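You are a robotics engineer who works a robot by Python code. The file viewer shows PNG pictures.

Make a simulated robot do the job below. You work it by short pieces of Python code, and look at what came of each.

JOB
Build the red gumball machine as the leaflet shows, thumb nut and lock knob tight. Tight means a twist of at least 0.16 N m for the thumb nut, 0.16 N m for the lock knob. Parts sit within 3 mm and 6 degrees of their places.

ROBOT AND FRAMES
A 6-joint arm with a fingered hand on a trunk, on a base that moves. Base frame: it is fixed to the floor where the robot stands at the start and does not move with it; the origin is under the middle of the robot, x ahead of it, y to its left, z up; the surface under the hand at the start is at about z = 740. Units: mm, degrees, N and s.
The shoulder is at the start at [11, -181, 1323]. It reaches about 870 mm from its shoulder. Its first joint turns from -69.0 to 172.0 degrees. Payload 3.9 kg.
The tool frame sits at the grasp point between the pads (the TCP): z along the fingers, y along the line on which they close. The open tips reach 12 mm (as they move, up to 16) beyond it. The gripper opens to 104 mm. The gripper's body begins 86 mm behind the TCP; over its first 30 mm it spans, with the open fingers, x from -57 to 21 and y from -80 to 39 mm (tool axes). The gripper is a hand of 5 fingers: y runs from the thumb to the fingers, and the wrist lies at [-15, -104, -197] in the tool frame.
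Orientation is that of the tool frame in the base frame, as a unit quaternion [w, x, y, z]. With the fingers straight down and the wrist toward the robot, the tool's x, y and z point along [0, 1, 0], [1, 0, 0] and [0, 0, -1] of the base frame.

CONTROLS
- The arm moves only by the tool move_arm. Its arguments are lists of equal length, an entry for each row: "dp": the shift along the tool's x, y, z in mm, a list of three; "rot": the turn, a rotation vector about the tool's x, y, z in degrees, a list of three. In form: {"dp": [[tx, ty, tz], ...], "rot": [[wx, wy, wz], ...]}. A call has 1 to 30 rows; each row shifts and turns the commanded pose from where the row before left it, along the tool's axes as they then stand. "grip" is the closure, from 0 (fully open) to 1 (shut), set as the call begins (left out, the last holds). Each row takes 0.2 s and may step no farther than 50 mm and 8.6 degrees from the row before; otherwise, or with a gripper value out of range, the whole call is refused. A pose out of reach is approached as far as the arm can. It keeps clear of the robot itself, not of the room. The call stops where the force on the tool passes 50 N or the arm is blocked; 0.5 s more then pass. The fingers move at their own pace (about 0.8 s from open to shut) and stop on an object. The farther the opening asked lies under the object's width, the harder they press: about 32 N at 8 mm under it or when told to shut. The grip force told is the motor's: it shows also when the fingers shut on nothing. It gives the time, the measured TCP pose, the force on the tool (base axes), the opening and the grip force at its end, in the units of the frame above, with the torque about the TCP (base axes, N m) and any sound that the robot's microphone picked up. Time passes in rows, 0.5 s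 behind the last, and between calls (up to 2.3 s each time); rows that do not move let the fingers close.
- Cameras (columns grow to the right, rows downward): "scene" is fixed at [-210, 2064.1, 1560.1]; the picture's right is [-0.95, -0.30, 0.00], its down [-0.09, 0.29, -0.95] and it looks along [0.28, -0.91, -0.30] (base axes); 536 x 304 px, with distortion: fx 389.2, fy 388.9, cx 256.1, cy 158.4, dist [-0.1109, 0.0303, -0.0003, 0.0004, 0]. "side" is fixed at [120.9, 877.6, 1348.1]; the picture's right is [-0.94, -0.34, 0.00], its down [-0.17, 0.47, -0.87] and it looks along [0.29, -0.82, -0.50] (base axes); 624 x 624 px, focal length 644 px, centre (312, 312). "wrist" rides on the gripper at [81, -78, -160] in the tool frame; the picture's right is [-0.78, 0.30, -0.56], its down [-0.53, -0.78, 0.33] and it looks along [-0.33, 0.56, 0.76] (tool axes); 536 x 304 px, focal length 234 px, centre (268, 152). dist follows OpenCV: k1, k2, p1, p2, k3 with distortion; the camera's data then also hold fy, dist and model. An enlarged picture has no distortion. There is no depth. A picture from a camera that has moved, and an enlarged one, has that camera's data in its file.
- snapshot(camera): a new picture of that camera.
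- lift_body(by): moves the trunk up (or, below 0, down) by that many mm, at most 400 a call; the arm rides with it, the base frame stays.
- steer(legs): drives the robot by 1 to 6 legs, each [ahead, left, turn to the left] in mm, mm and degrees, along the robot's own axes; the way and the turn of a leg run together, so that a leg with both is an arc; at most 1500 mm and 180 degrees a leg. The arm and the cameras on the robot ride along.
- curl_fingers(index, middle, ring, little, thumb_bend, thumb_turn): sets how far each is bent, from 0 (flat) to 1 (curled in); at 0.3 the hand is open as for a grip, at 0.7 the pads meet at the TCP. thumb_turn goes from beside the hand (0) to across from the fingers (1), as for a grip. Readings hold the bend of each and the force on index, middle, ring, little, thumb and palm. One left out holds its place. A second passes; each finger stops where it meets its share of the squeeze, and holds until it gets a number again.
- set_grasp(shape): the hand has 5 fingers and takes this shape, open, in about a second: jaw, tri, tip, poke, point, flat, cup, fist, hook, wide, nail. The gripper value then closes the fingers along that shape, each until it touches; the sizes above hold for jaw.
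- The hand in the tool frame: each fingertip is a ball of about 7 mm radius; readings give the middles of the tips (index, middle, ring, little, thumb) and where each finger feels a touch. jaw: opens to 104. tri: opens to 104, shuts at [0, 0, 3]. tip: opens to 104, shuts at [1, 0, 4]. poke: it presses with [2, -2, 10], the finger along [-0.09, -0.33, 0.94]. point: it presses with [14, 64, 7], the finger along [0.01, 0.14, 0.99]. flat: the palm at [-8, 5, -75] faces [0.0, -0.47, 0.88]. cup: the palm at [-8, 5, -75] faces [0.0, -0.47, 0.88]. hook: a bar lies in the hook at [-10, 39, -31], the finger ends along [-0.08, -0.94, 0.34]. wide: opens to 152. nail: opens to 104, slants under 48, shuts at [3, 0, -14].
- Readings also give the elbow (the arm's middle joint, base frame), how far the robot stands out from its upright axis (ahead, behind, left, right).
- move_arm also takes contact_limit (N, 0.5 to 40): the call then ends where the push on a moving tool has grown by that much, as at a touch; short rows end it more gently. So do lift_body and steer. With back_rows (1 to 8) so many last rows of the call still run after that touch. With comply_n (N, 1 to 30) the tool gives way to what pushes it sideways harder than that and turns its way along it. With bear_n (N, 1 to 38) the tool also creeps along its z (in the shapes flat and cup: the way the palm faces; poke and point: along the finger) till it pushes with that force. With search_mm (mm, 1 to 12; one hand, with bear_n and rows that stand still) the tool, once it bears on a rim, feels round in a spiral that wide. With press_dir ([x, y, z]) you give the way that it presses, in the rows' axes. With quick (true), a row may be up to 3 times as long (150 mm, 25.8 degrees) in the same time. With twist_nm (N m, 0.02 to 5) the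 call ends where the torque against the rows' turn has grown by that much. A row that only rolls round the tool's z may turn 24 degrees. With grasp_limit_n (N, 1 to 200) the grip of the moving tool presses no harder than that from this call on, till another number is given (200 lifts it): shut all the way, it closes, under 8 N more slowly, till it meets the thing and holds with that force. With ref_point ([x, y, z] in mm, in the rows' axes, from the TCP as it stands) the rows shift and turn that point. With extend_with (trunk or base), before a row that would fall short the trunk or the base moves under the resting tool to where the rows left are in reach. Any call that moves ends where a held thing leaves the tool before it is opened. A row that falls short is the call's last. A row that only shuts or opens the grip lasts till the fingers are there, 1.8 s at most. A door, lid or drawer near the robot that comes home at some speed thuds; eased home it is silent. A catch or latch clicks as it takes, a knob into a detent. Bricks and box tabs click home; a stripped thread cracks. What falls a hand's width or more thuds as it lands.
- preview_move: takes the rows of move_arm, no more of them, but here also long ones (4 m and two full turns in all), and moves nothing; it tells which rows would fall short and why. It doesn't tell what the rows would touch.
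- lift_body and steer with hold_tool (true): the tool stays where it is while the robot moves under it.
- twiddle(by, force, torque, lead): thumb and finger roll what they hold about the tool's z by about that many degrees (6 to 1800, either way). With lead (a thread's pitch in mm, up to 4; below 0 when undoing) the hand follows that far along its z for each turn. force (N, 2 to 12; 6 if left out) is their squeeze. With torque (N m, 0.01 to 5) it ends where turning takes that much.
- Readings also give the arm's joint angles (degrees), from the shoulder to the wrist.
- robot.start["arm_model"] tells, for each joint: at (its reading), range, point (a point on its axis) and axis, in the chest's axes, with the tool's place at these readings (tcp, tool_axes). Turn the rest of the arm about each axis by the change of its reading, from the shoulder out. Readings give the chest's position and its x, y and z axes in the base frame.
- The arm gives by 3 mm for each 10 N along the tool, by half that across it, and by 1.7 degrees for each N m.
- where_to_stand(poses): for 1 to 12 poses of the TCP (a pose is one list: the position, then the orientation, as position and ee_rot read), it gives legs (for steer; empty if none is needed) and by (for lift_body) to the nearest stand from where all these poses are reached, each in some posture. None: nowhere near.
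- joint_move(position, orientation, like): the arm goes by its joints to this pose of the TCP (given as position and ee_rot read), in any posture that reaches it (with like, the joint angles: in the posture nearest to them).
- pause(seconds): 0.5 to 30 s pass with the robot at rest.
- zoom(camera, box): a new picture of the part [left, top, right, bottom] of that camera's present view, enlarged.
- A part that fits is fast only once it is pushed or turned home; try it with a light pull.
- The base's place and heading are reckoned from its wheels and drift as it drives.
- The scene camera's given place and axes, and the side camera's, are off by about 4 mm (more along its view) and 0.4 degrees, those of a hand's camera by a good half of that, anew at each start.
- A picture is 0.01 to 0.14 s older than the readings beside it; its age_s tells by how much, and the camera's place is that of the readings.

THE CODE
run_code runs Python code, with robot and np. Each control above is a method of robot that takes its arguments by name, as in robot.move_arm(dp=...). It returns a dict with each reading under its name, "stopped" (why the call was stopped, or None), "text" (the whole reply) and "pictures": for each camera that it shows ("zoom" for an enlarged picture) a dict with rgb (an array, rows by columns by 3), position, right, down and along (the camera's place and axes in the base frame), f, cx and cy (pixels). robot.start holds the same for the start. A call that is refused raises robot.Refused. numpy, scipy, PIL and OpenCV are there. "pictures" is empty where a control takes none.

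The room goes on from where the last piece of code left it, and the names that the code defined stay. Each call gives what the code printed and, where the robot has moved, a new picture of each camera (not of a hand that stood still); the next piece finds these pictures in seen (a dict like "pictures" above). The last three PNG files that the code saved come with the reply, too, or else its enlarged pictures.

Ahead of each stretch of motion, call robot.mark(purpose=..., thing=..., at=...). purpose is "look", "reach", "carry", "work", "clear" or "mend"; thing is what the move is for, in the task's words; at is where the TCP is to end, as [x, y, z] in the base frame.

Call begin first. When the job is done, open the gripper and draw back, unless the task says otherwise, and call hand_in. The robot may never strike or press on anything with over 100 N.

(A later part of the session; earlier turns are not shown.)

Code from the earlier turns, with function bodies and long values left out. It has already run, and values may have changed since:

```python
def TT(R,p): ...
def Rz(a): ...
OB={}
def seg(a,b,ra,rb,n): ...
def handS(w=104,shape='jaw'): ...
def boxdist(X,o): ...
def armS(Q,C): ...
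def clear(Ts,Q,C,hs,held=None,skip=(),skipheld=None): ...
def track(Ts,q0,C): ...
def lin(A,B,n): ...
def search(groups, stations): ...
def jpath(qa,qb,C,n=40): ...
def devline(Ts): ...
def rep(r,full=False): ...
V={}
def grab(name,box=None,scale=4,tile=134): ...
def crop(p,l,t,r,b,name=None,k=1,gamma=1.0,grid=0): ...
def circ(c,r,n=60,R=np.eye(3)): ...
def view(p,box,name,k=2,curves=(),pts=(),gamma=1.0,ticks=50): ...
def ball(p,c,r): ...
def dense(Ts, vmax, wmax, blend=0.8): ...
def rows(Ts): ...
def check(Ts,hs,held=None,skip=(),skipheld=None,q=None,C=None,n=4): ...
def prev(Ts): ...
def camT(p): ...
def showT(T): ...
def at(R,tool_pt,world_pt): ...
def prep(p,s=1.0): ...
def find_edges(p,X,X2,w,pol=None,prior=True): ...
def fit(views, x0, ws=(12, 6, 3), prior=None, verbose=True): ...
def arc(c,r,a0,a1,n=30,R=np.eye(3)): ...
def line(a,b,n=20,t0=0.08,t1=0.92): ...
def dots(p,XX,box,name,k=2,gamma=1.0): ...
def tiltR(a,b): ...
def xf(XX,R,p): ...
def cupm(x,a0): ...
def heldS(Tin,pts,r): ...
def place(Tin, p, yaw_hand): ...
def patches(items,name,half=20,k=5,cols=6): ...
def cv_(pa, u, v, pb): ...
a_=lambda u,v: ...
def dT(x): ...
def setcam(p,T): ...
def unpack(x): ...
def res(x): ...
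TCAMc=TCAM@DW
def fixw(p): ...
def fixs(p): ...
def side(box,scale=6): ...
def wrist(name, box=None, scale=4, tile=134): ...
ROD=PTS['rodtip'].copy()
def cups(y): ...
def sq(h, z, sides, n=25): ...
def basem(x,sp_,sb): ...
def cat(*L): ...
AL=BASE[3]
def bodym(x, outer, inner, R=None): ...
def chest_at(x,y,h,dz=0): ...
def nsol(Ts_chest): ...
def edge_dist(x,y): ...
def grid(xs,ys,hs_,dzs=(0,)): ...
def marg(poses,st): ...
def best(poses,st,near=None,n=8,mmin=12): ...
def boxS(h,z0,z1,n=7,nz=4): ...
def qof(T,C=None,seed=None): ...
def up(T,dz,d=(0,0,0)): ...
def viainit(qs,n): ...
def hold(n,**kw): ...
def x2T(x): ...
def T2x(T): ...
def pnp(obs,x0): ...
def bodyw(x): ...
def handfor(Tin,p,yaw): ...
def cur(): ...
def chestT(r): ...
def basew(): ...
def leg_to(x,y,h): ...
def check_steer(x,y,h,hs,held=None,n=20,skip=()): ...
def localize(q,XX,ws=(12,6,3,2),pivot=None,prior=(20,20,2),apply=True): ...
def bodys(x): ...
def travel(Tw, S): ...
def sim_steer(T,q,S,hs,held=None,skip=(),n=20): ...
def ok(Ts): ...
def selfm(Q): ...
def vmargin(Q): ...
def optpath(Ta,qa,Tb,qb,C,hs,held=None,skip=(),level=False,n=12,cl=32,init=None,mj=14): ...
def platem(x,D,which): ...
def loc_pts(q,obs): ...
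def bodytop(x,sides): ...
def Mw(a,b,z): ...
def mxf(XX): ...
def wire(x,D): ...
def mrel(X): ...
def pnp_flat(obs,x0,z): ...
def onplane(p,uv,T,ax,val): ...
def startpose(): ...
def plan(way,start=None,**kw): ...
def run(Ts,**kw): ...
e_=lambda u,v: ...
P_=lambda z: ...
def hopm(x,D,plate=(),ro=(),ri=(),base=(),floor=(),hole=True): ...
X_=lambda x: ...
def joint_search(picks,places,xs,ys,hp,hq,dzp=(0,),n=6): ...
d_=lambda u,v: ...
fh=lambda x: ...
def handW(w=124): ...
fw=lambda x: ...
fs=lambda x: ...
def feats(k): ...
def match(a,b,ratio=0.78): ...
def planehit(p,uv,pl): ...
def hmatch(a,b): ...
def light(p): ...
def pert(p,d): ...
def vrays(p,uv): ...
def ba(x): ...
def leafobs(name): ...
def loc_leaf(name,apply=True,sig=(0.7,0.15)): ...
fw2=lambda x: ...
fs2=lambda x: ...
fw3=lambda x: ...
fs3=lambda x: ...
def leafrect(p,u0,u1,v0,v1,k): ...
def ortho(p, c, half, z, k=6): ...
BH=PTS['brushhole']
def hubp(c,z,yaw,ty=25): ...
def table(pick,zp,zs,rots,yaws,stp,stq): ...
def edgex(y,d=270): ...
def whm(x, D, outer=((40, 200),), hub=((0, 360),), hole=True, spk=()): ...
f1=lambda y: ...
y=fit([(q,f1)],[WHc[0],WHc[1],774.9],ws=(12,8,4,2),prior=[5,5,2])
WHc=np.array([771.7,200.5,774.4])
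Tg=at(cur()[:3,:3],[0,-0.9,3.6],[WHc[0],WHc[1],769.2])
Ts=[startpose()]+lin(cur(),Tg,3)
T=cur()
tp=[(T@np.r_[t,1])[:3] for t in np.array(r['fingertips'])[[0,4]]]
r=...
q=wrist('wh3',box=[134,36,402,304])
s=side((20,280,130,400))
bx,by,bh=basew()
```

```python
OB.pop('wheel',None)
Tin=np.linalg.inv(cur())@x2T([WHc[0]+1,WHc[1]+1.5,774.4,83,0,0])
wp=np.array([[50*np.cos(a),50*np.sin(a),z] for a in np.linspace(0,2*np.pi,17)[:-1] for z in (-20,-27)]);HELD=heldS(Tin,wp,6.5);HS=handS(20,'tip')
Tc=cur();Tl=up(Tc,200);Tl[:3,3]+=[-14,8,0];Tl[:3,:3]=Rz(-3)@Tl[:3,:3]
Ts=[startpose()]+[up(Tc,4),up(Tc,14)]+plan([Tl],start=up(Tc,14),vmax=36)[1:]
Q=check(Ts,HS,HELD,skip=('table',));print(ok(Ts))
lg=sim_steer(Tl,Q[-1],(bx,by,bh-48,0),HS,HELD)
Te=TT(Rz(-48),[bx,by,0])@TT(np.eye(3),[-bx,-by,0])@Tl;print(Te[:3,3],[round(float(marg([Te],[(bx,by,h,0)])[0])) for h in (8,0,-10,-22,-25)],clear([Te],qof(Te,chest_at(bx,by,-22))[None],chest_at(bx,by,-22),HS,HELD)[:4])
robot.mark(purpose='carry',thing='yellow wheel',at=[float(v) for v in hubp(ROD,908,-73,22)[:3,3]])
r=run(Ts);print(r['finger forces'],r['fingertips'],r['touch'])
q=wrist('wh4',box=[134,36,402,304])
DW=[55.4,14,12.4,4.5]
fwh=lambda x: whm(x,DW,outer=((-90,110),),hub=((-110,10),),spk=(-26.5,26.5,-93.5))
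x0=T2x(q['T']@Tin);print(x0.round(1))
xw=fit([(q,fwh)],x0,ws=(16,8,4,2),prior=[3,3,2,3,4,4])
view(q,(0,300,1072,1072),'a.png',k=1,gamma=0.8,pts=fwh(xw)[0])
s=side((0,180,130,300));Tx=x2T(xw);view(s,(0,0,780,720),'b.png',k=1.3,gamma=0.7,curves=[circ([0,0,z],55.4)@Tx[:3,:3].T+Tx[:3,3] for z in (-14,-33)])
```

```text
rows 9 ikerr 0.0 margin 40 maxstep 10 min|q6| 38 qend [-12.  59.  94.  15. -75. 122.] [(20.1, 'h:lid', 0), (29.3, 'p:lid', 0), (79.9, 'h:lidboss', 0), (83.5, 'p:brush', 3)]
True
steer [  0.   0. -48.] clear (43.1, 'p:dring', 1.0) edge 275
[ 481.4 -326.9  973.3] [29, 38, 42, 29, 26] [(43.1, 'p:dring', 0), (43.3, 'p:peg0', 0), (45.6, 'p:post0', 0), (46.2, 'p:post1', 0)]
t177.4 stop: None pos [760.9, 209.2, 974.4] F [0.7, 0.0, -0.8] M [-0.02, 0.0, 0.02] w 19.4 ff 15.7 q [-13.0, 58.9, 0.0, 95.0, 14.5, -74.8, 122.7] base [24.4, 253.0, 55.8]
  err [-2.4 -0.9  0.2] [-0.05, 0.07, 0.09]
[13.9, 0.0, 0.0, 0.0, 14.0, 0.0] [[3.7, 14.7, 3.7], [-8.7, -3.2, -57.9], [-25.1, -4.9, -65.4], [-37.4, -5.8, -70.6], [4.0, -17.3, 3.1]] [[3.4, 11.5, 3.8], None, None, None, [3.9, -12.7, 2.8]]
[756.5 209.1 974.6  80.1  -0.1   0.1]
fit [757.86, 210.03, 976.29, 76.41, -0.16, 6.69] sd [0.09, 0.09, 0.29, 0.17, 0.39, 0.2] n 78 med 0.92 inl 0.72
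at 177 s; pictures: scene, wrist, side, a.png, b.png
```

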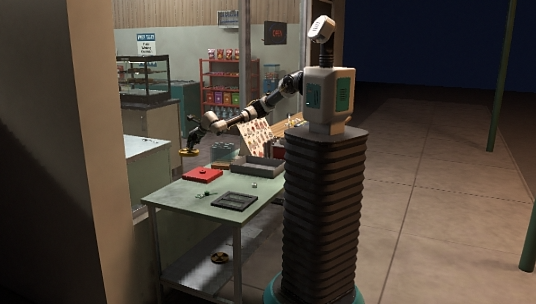

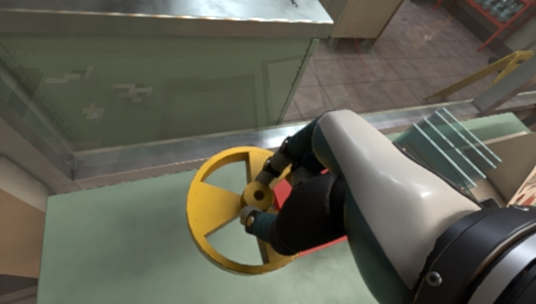

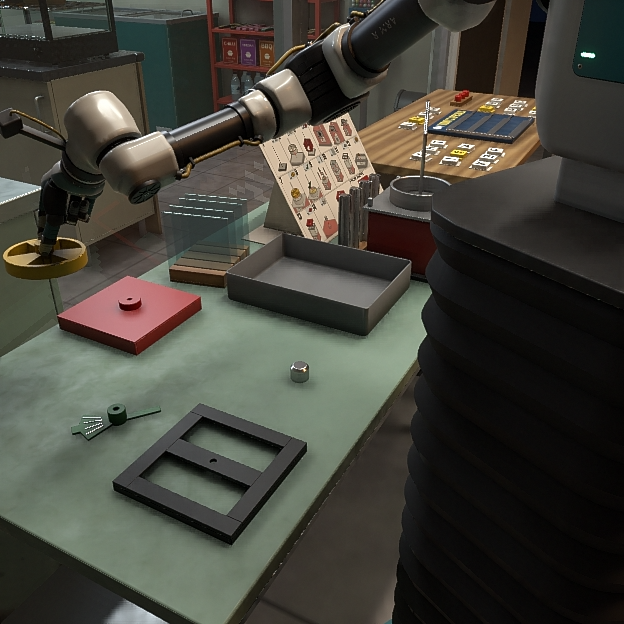

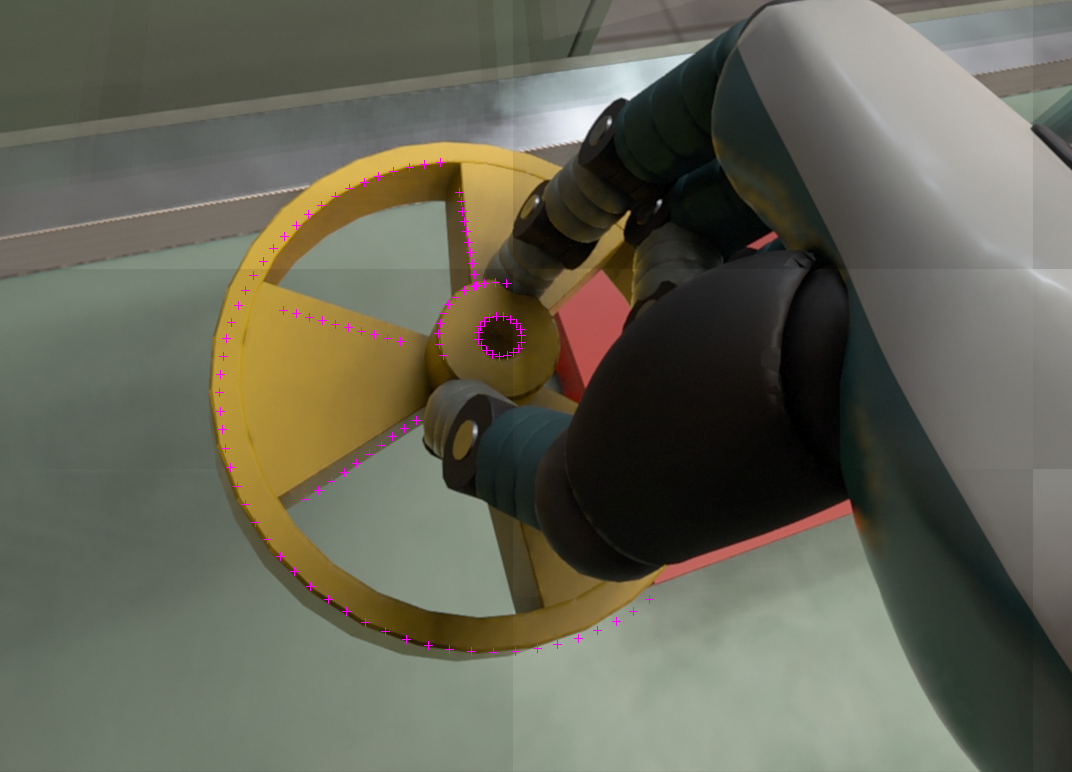

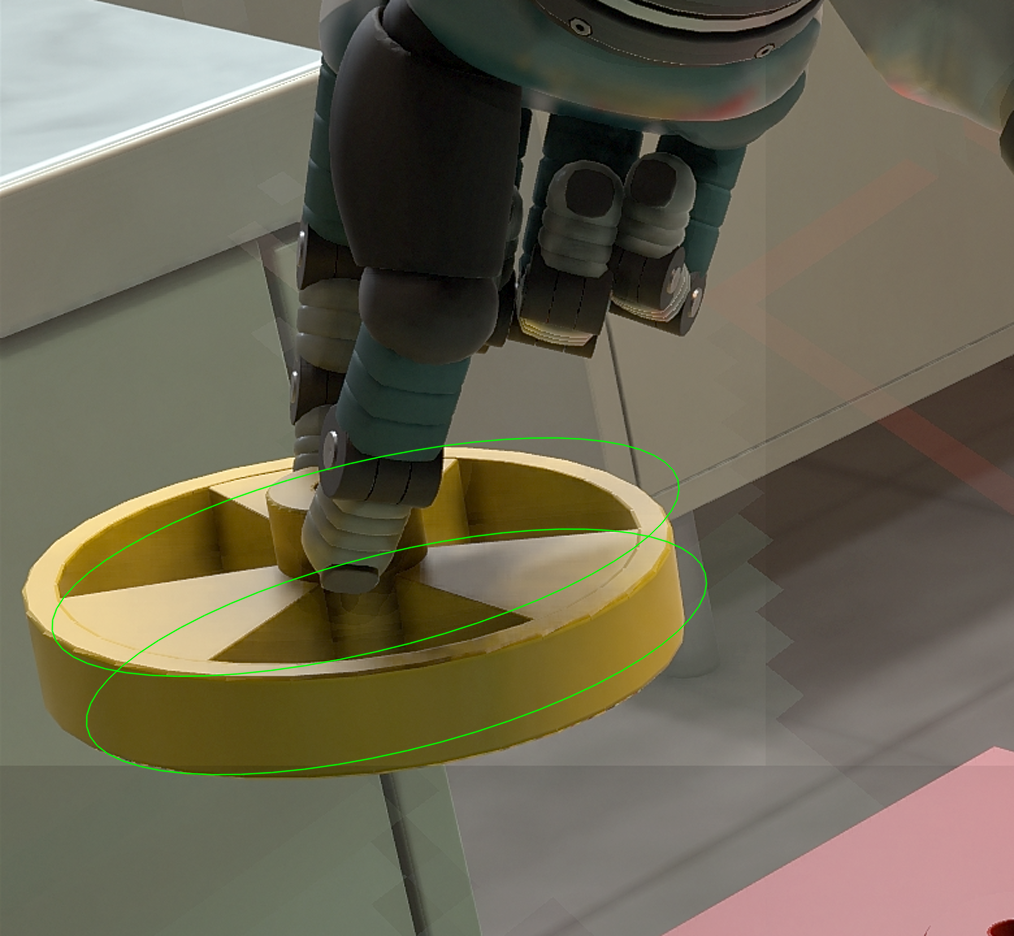

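```python
P_=lambda a:[49.5*np.cos(np.radians(a)),49.5*np.sin(np.radians(a)),-14]
ow=[(q,P_(-26.5),(264,583)),(q,P_(26.5),(277,797)),(q,P_(-93.5),(461,463)),(q,P_(93.5),(541,907)),(q,[0,0,0],(500,636))]
os_=[(s,P_(a),(u/1.3,v/1.3)) for a,u,v in [(-26.5,61,597),(26.5,212,661),(93.5,531,620),(146.5,640,530),(-93.5,210,488)]]
x1=pnp(ow,x0);x1s=pnp(os_,x0);x1b=pnp(ow+os_,x0)
xw=fit([(q,fwh)],x1,ws=(5,3,2),prior=[3,3,2,3,4,4])
view(q,(0,300,1072,1072),'a.png',k=1,gamma=0.8,pts=fwh(xw)[0])
Tx=x2T(xw);view(s,(0,0,780,720),'b.png',k=1.3,gamma=0.7,curves=[circ([0,0,z],55.4)@Tx[:3,:3].T+Tx[:3,3] for z in (-14,-33)])
```

```text
pnp [757.72, 210.41, 976.19, 74.27, 2.03, -0.88] 1.4
pnp [760.83, 208.42, 974.04, 74.43, 2.97, -1.22] 3.7
pnp [758.1, 210.44, 975.51, 74.41, 2.95, -1.19] 6.5
fit [757.85, 209.91, 975.61, 74.96, 2.56, -1.3] sd [0.05, 0.06, 0.2, 0.13, 0.26, 0.18] n 113 med 0.48 inl 0.85
at 177 s; pictures: a.png, b.png
```

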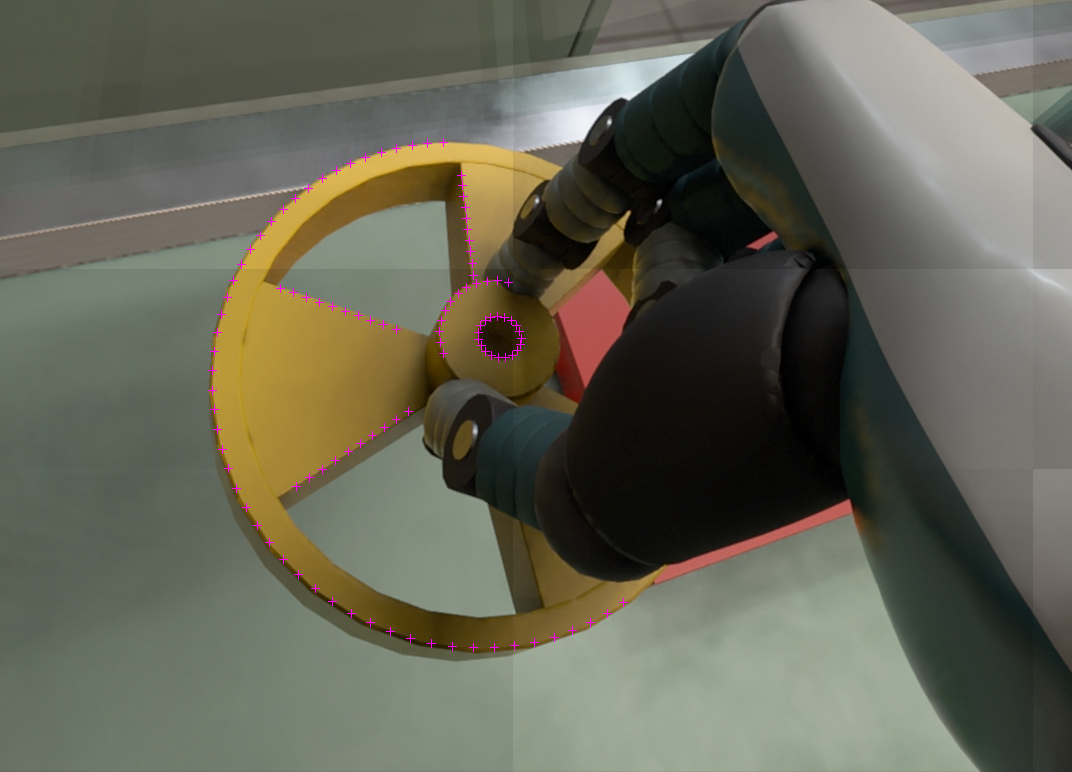

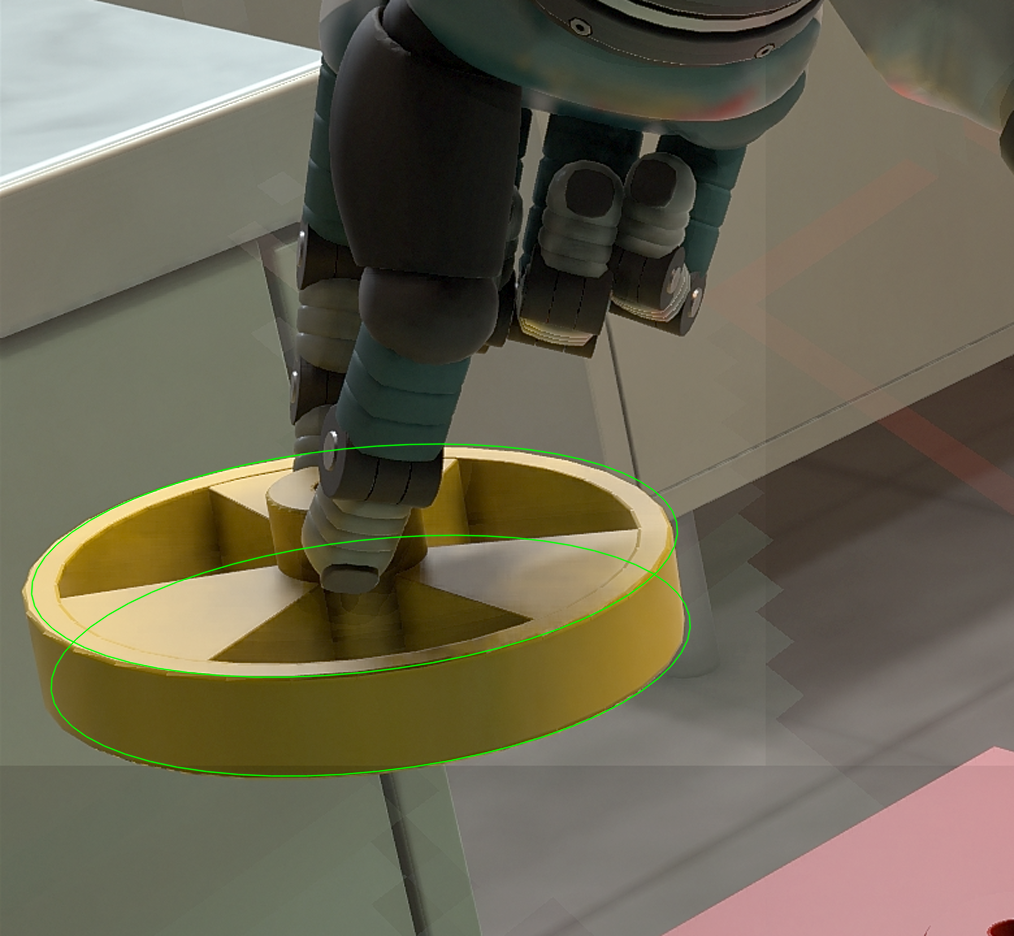

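```python
Tin=np.linalg.inv(q['T'])@x2T(xw);HELD=heldS(Tin,wp,6.5)
r=rep(robot.steer(legs=[[0,0,-47.0]]));print(cur()[:3,3],basew())
if not r['stopped']:
    r=rep(robot.steer(legs=[[0,0,float(-22-basew()[2])]],hold_tool=True));print(cur()[:3,3],basew(),r['finger forces'])
    q=wrist('wh5');loc_leaf('wh5');q=V['wh5']
    view(q,(0,0,2144,1216),'a.png',k=0.6,curves=[np.array([ROD,ROD-[0,0,200]]),circ([336.1,-396.2,914.5],61.8)])
```

```text
t179.8 stop: None pos [492.0, -317.6, 972.9] F [-0.9, 0.2, -1.0] M [0.0, 0.01, -0.01] w 19.4 ff 16.0 q [-13.1, 58.9, 0.0, 95.0, 14.6, -74.6, 122.7] base [25.2, 252.1, 8.6]
[ 486.7 -320.4  973.1] [ 20.7 250.7   8.5]
t184.6 stop: None pos [489.6, -321.4, 973.1] F [-1.0, -0.9, -0.3] M [0.02, -0.01, 0.04] w 19.3 ff 15.8 q [36.6, 5.8, 0.0, 61.8, -24.2, -67.0, 79.1] base [24.3, 251.2, -22.1]
[ 484.2 -323.2  972.6] [ 19.8 249.8 -22.2] [13.5, 0.0, 0.1, 0.1, 13.5, 0.0]
leaf n 760 x [9.37, 7.12, 0.0, 0.76, 0.13, 0.08] med 0.35
at 185 s; pictures: scene, wrist, side, a.png
```

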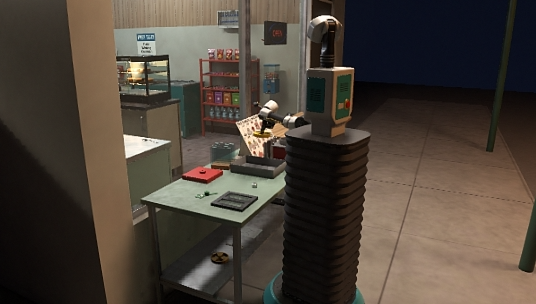

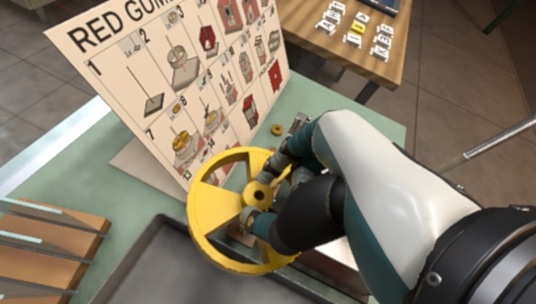

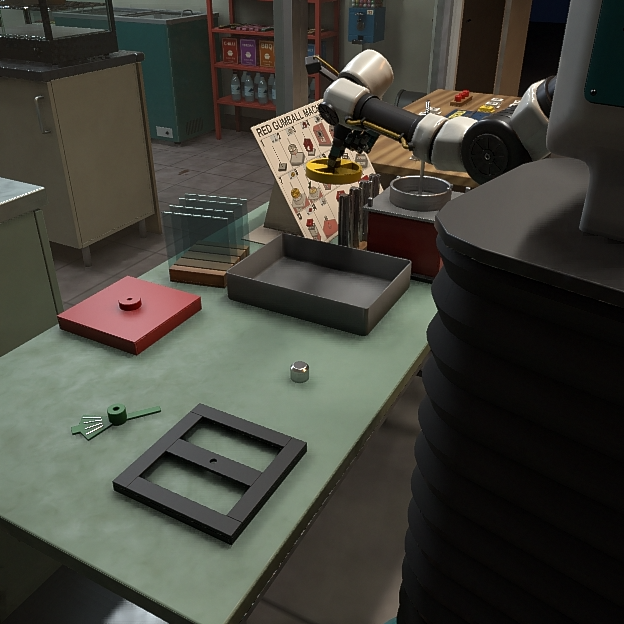

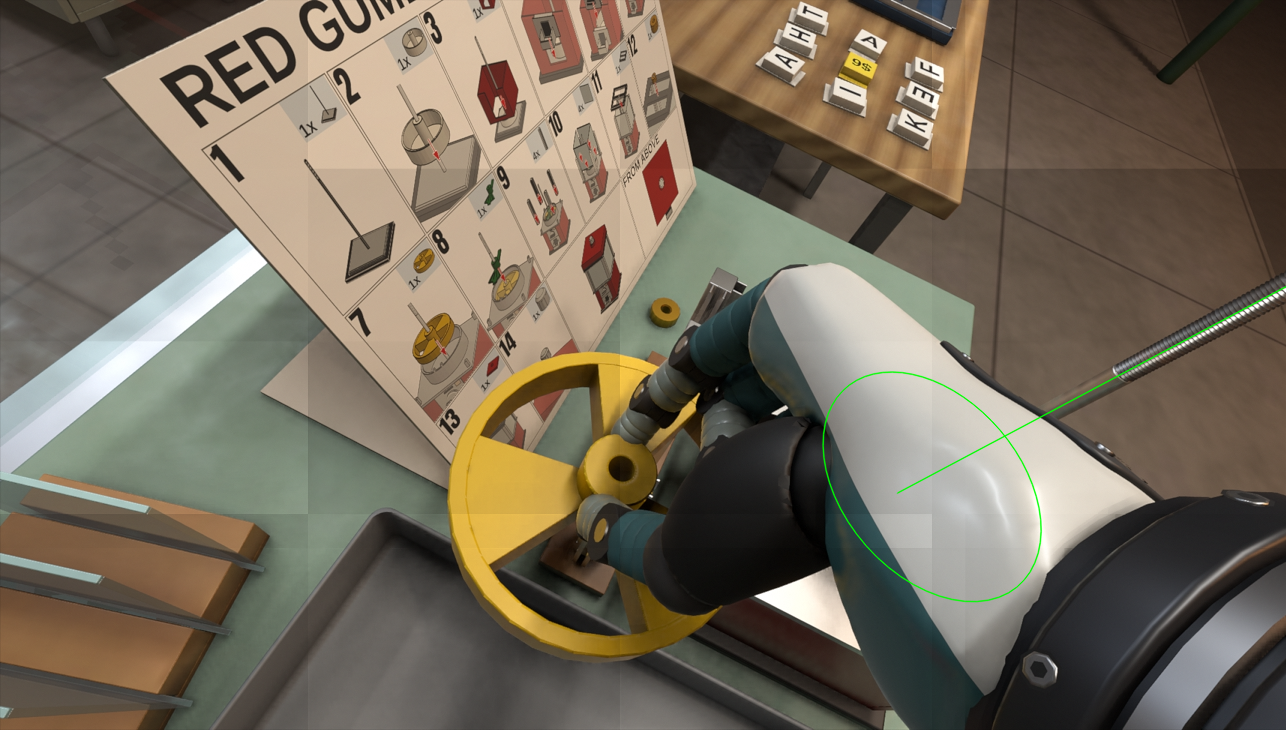

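```python
q0=setcam(light(q),q['T']@TCAMc);x0=T2x(q['T']@Tin)
xw=fit([(q0,fwh)],x0,ws=(5,3,2),prior=[3,3,2,3,3,3]);print(x0.round(2).tolist())
Tin=np.linalg.inv(q['T'])@x2T(xw);HELD=heldS(Tin,wp,6.5)
YW=AL+60
T1=handfor(Tin,[430,-345,1110],YW-12);T2=handfor(Tin,[ROD[0]+25,ROD[1]+14,1138],YW);T3=handfor(Tin,[ROD[0],ROD[1],1124],YW)
Ts=plan([T1,T2,T3],vmax=34,blend=0.4)
print(np.array([(T@Tin)[:3,3] for T in Ts]).round())
Q=check(Ts,HS,HELD);print(ok(Ts))
for i,T in enumerate(Ts): print(i,round(float(np.linalg.norm((T@Tin)[:2,3]-ROD[:2])-56)),round((T@Tin)[2,3]-33-ROD[2]),end=' | ')
```

```text
fit [497.04, -315.19, 974.34, 27.7, 1.34, -3.0] sd [0.06, 0.05, 0.21, 0.14, 0.21, 0.26] n 106 med 0.49 inl 0.88
[497.06, -314.98, 974.67, 27.82, 0.95, -2.66]
[[ 497. -315.  974.]
 [ 490. -318.  989.]
 [ 475. -325. 1018.]
 [ 461. -331. 1047.]
 [ 447. -338. 1076.]
 [ 431. -345. 1104.]
 [ 405. -358. 1120.]
 [ 378. -373. 1131.]
 [ 349. -389. 1131.]
 [ 336. -396. 1124.]]
rows 9 ikerr 0.0 margin 26 maxstep 11 min|q6| 67 qend [ 21.  48. 100.  30. -81.  57.] [(13.8, 'p:rod', 7), (30.9, 'h:rod', 9), (42.7, 'p:post0', 0), (44.7, 'p:peg0', 0)]
True
0 124 -142 | 1 116 -128 | 2 101 -99 | 3 85 -70 | 4 69 -40 | 5 52 -12 | 6 23 3 | 7 -8 14 | 8 -41 14 | 9 -56 7 |
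at 185 s; pictures: scene, wrist, side
```

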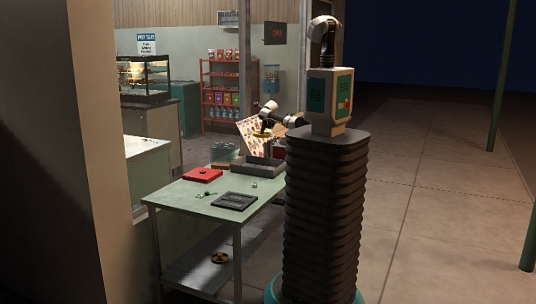

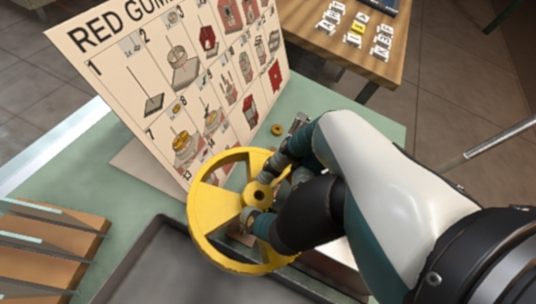

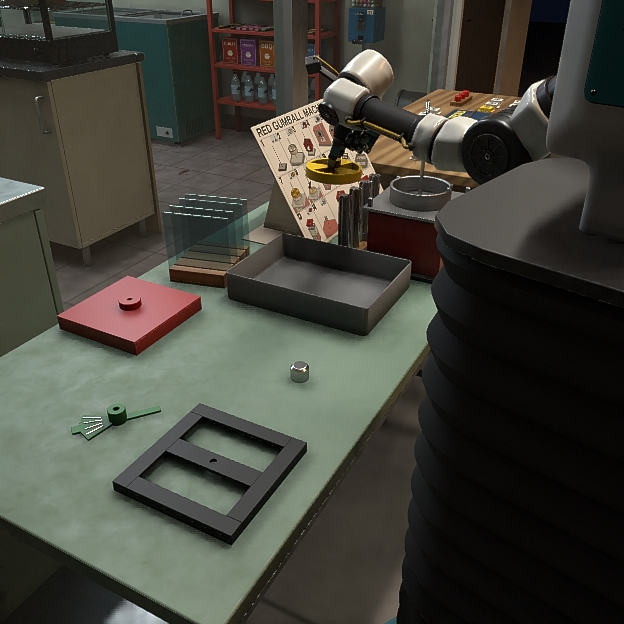

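```python
r=run(Ts)
q=wrist('wh6');loc_leaf('wh6',apply=False);x0=T2x(q['T']@Tin);print(x0.round(2).tolist())
xw=fit([(q,fwh)],x0,ws=(5,3,2),prior=[3,3,2,3,3,3])
view(q,(700,450,1400,1150),'a.png',k=1.5,curves=[np.array([ROD,ROD-[0,0,200]]),circ([336.1,-396.2,914.5],57.5)],gamma=0.8)
s=side((390,60,470,150));Tx=x2T(xw);view(s,(0,0,480,540),'b.png',k=2,gamma=0.7,curves=[circ([0,0,z],55.4)@Tx[:3,:3].T+Tx[:3,3] for z in (-14,-33)]+[np.array([ROD,ROD-[0,0,200]])])
```

```text
t186.9 stop: None pos [331.6, -399.6, 1122.3] F [0.7, 0.3, -0.7] M [0.02, 0.0, 0.03] w 19.2 ff 15.9 q [21.8, 46.8, 0.0, 100.3, 29.2, -81.4, 57.0] base [24.3, 251.2, -22.1]
  err [ 3.1  2.4 -0.8] [-0.06, -0.0, 0.03]
leaf n 3143 x [-0.37, -1.68, -0.3, -0.03, 0.1, 0.06] med 0.21
[339.12, -394.05, 1123.25, 52.07, -0.06, -0.0]
fit [338.77, -394.32, 1123.16, 53.01, -0.04, -0.25] sd [0.07, 0.08, 0.23, 0.14, 0.29, 0.24] n 105 med 0.65 inl 0.88
at 187 s; pictures: scene, wrist, side, a.png, b.png
```

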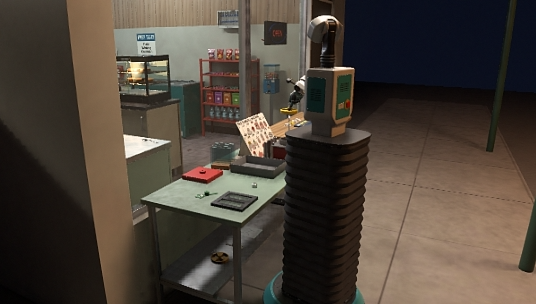

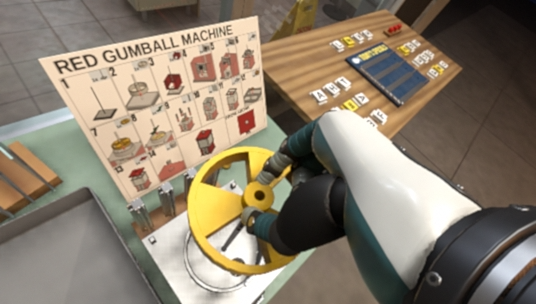

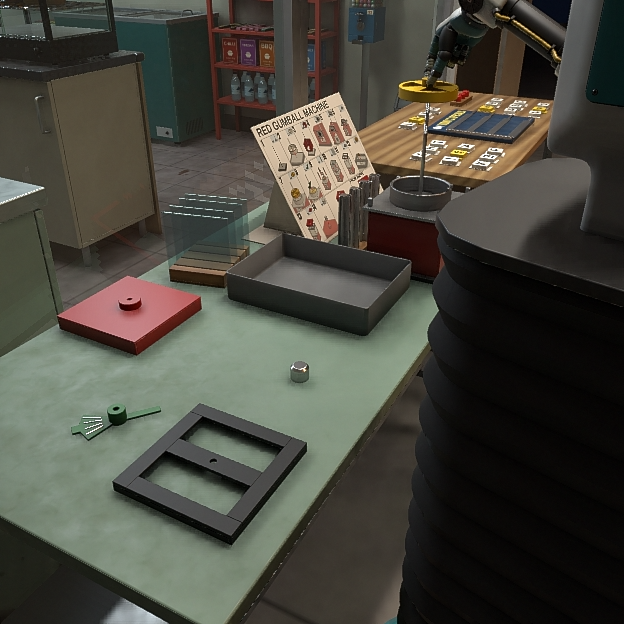

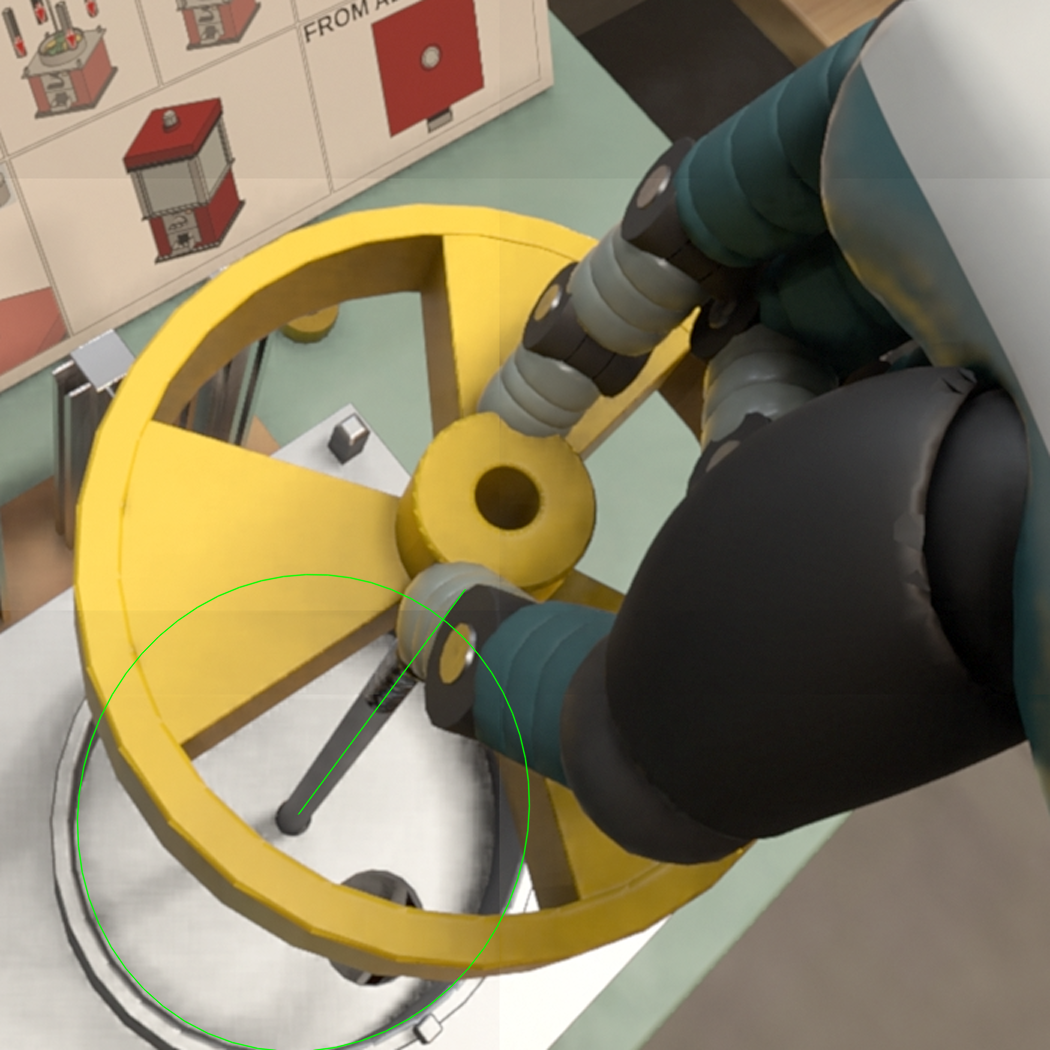

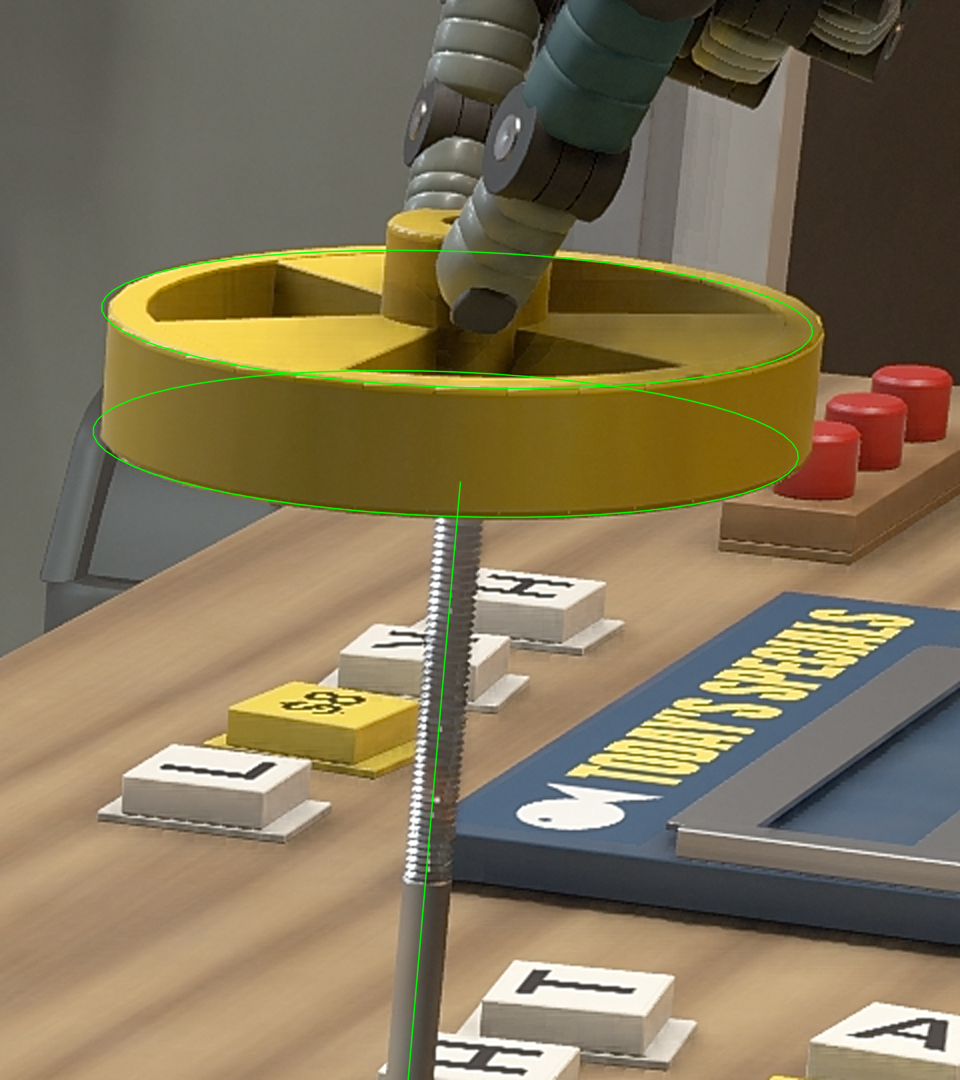

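```python
loc_leaf('wh6');q=V['wh6'];q0=setcam(light(q),q['T']@TCAMc)
Tin=np.linalg.inv(q['T'])@x2T(np.r_[xw[0]-0.37,xw[1]-1.68,xw[2:]])
print((cur()@Tin)[:3,3])
zs=[1121.5,1119.5,1116.5,1113,1109,1105,1100.5]
Ts=[startpose()]+[handfor(Tin,[ROD[0],ROD[1],z],YW) for z in zs]
r=run(Ts,contact_limit=2.5)
print(r['finger forces'],T2x(cur()@Tin).round(2).tolist())
s=side((390,60,470,150));view(s,(0,0,480,540),'b.png',k=1.5,gamma=0.7)
```

```text
leaf n 3143 x [-0.37, -1.68, -0.3, -0.03, 0.1, 0.06] med 0.21
[ 338.4 -396.  1123.2]
t188.7 stop: None pos [328.4, -401.6, 1098.7] F [-1.0, -1.4, -1.0] M [-0.03, 0.0, 0.01] w 19.2 ff 15.8 q [18.8, 46.2, 0.0, 99.8, 27.6, -78.6, 58.4] base [24.3, 251.2, -22.1]
  err [-0.6 -1.2 -0.5] [0.12, -0.29, -0.09]
[13.5, 0.0, 0.0, 0.0, 13.5, 0.0] [335.43, -397.63, 1099.97, 51.95, 0.12, -0.29]
at 189 s; pictures: scene, wrist, side, b.png
```

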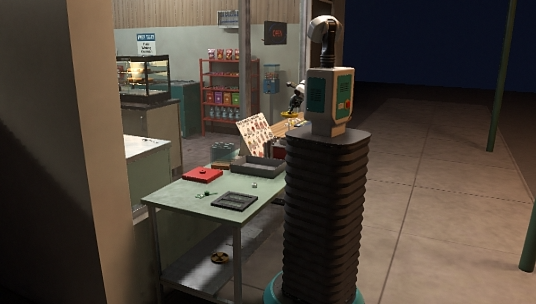

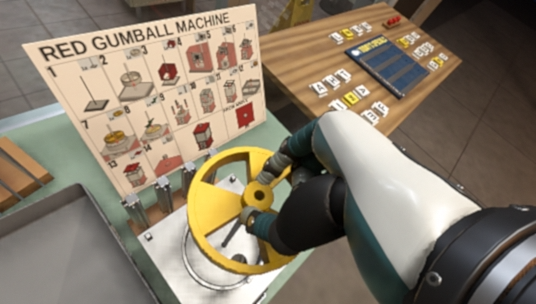

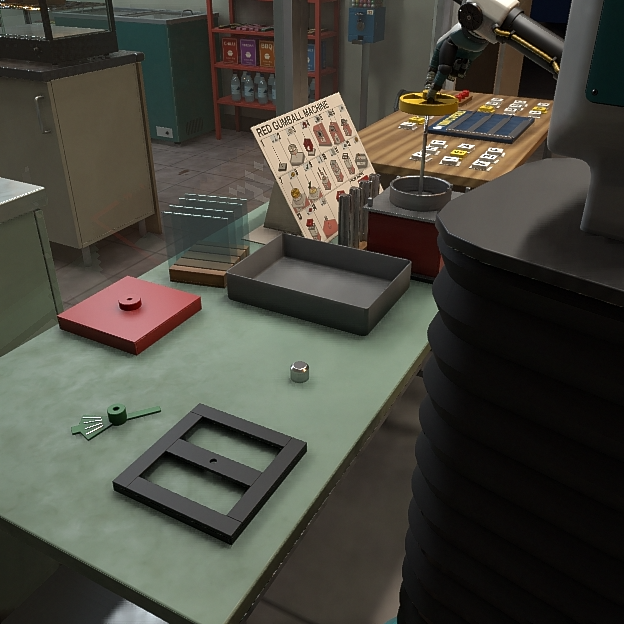

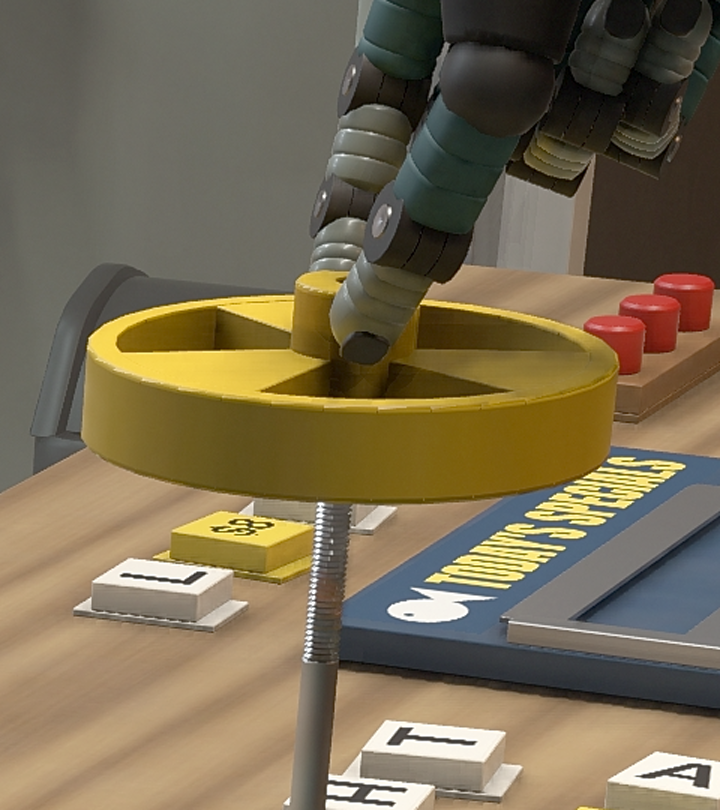

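```python
zs=list(np.linspace(1092,920,22))+[916.5,913.5,911]
Ts=[startpose()]+[handfor(Tin,[ROD[0]-0.2,ROD[1]-0.5,z],YW) for z in zs]
Q=check(Ts,HS,None,n=6);print(ok(Ts))
r=run(Ts,contact_limit=6)
print(r['finger forces'],T2x(cur()@Tin).round(2).tolist())
q=wrist('wh7');x0=T2x(q['T']@Tin)
xw=fit([(q,fwh)],x0,ws=(8,5,3,2),prior=[3,3,2,3,3,3])
view(q,(600,350,1500,1216),'a.png',k=1.2,curves=[np.array([ROD,ROD-[0,0,200]]),circ([336.1,-396.2,914.5],57.5)],gamma=0.8)
s=side((370,140,470,230));view(s,(0,0,600,540),'b.png',k=1.7,gamma=0.7)
```

```text
rows 25 ikerr 0.0 margin 36 maxstep 1 min|q6| 53 qend [ 13.  32.  78.  16. -53.  52.] [(-14.8, 'h:dring', 25), (-14.8, 'h:dring2', 25), (3.3, 'h:rod', 2), (19.7, 'h:deck', 25), (38.9, 'h:peg2', 25), (47.0, 'h:wallR', 25)]
True
t196.8 stop: None pos [329.1, -399.5, 912.2] F [-0.8, -0.8, 2.0] M [0.0, 0.01, -0.02] w 18.7 ff 16.1 q [12.8, 31.8, 0.0, 78.8, 15.1, -53.6, 52.2] base [24.3, 251.2, -22.1]
  err [0.6 0.5 2.6] [-0.09, 0.12, -0.04]
[14.4, 0.0, 0.0, 0.0, 14.2, 0.0] [336.42, -396.4, 913.55, 52.0, -0.09, 0.12]
fit [336.89, -395.6, 915.57, 50.1, -1.18, 1.36] sd [0.07, 0.08, 0.22, 0.15, 0.26, 0.22] n 99 med 0.73 inl 0.81
at 197 s; pictures: scene, wrist, side, a.png, b.png
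```

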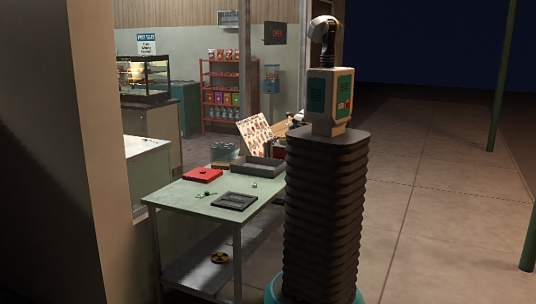

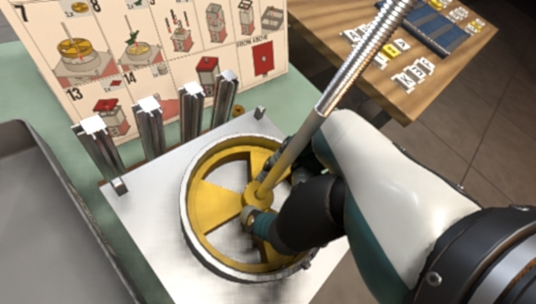

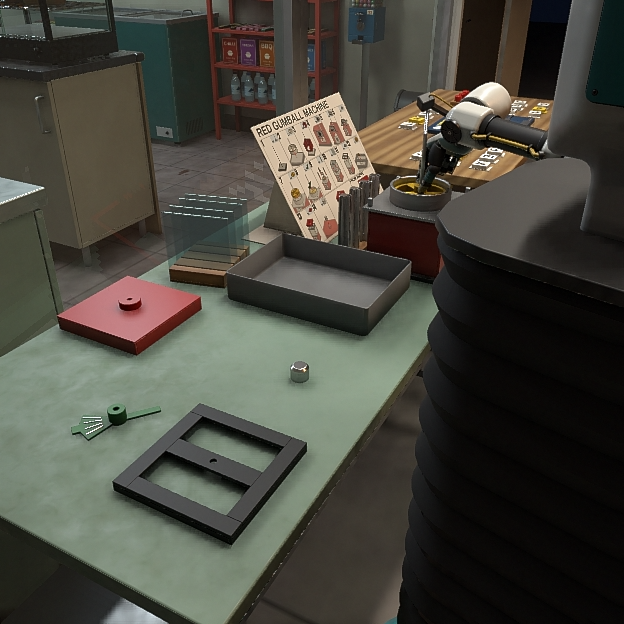

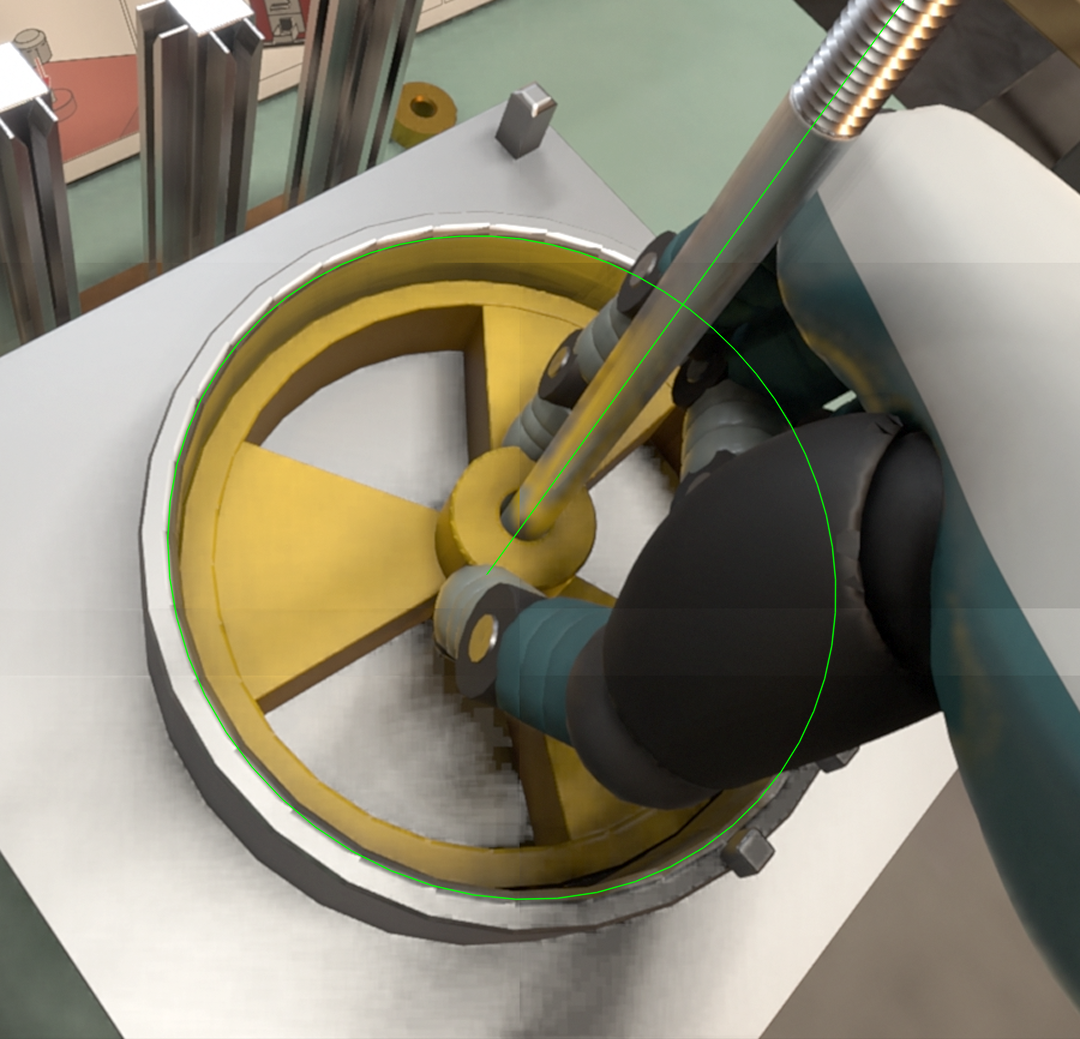

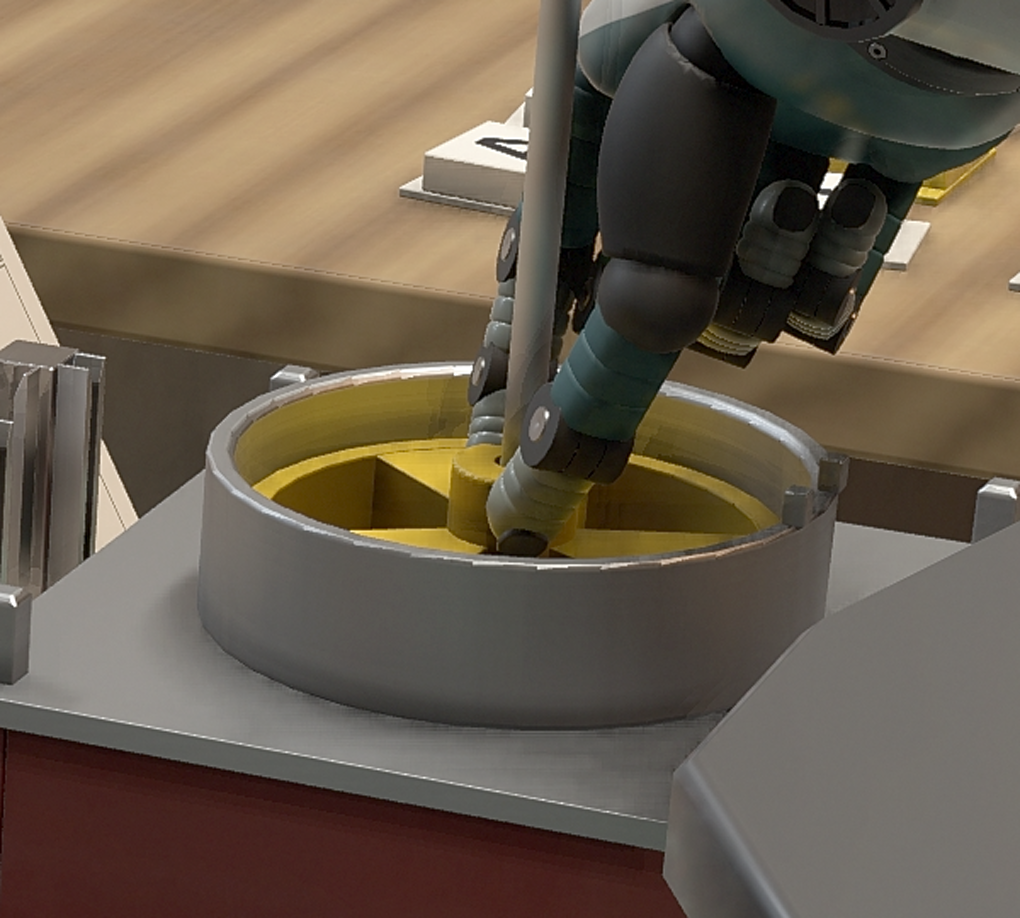

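```python
bx,by,bh=basew();print(bx,by,bh)
for P,yw in [((630,290,940),20),((630,290,940),0),((640,310,930),20),((640,310,930),35),((650,320,930),10),((650,320,930),30)]:
    print(P,yw,[round(float(marg([hubp(P,P[2],yw,22)],[(bx,by,h,0)])[0])) for h in (25,30,35,45,50,55,60)])
for h in (52,56,60,64): print(h,[(yw,round(float(marg([hubp(BH,757,yw,22),hubp(BH,830,yw,22)],[(bx,by,h,0)])[0]))) for yw in (50,55,60,65)])
for h in (-12,-16,-20,-24): print(h,[(yw,round(float(marg([hubp(ROD,927,yw,22)],[(bx,by,h,0)])[0]))) for yw in (-155,-160,-165,-170,-175)])
```

```text
21.623436710882807 249.2404446533486 -21.460354765610056
(630, 290, 940) 20 [32, 39, 47, 40, 30, 9, -99]
(630, 290, 940) 0 [25, 32, 39, 38, 35, 25, -99]
(640, 310, 930) 20 [29, 36, 43, 45, 38, 25, -99]
(640, 310, 930) 35 [33, 39, 46, 44, 34, 20, -99]
(650, 320, 930) 10 [25, 31, 38, 46, 43, 33, 15]
(650, 320, 930) 30 [31, 37, 44, 48, 38, 25, 4]
52 [(50, 36), (55, 30), (60, 22), (65, 9)]
56 [(50, 31), (55, 32), (60, 27), (65, 19)]
60 [(50, 22), (55, 26), (60, 27), (65, 23)]
64 [(50, 14), (55, 20), (60, 21), (65, 23)]
-12 [(-155, 18), (-160, 16), (-165, 16), (-170, 15), (-175, 8)]
-16 [(-155, 21), (-160, 20), (-165, 16), (-170, 8), (-175, -8)]
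-20 [(-155, 22), (-160, 16), (-165, 7), (-170, -9), (-175, -99)]
-24 [(-155, 15), (-160, 6), (-165, -10), (-170, -99), (-175, -99)]
at 197 s; pictures: none, as the robot has not moved
```

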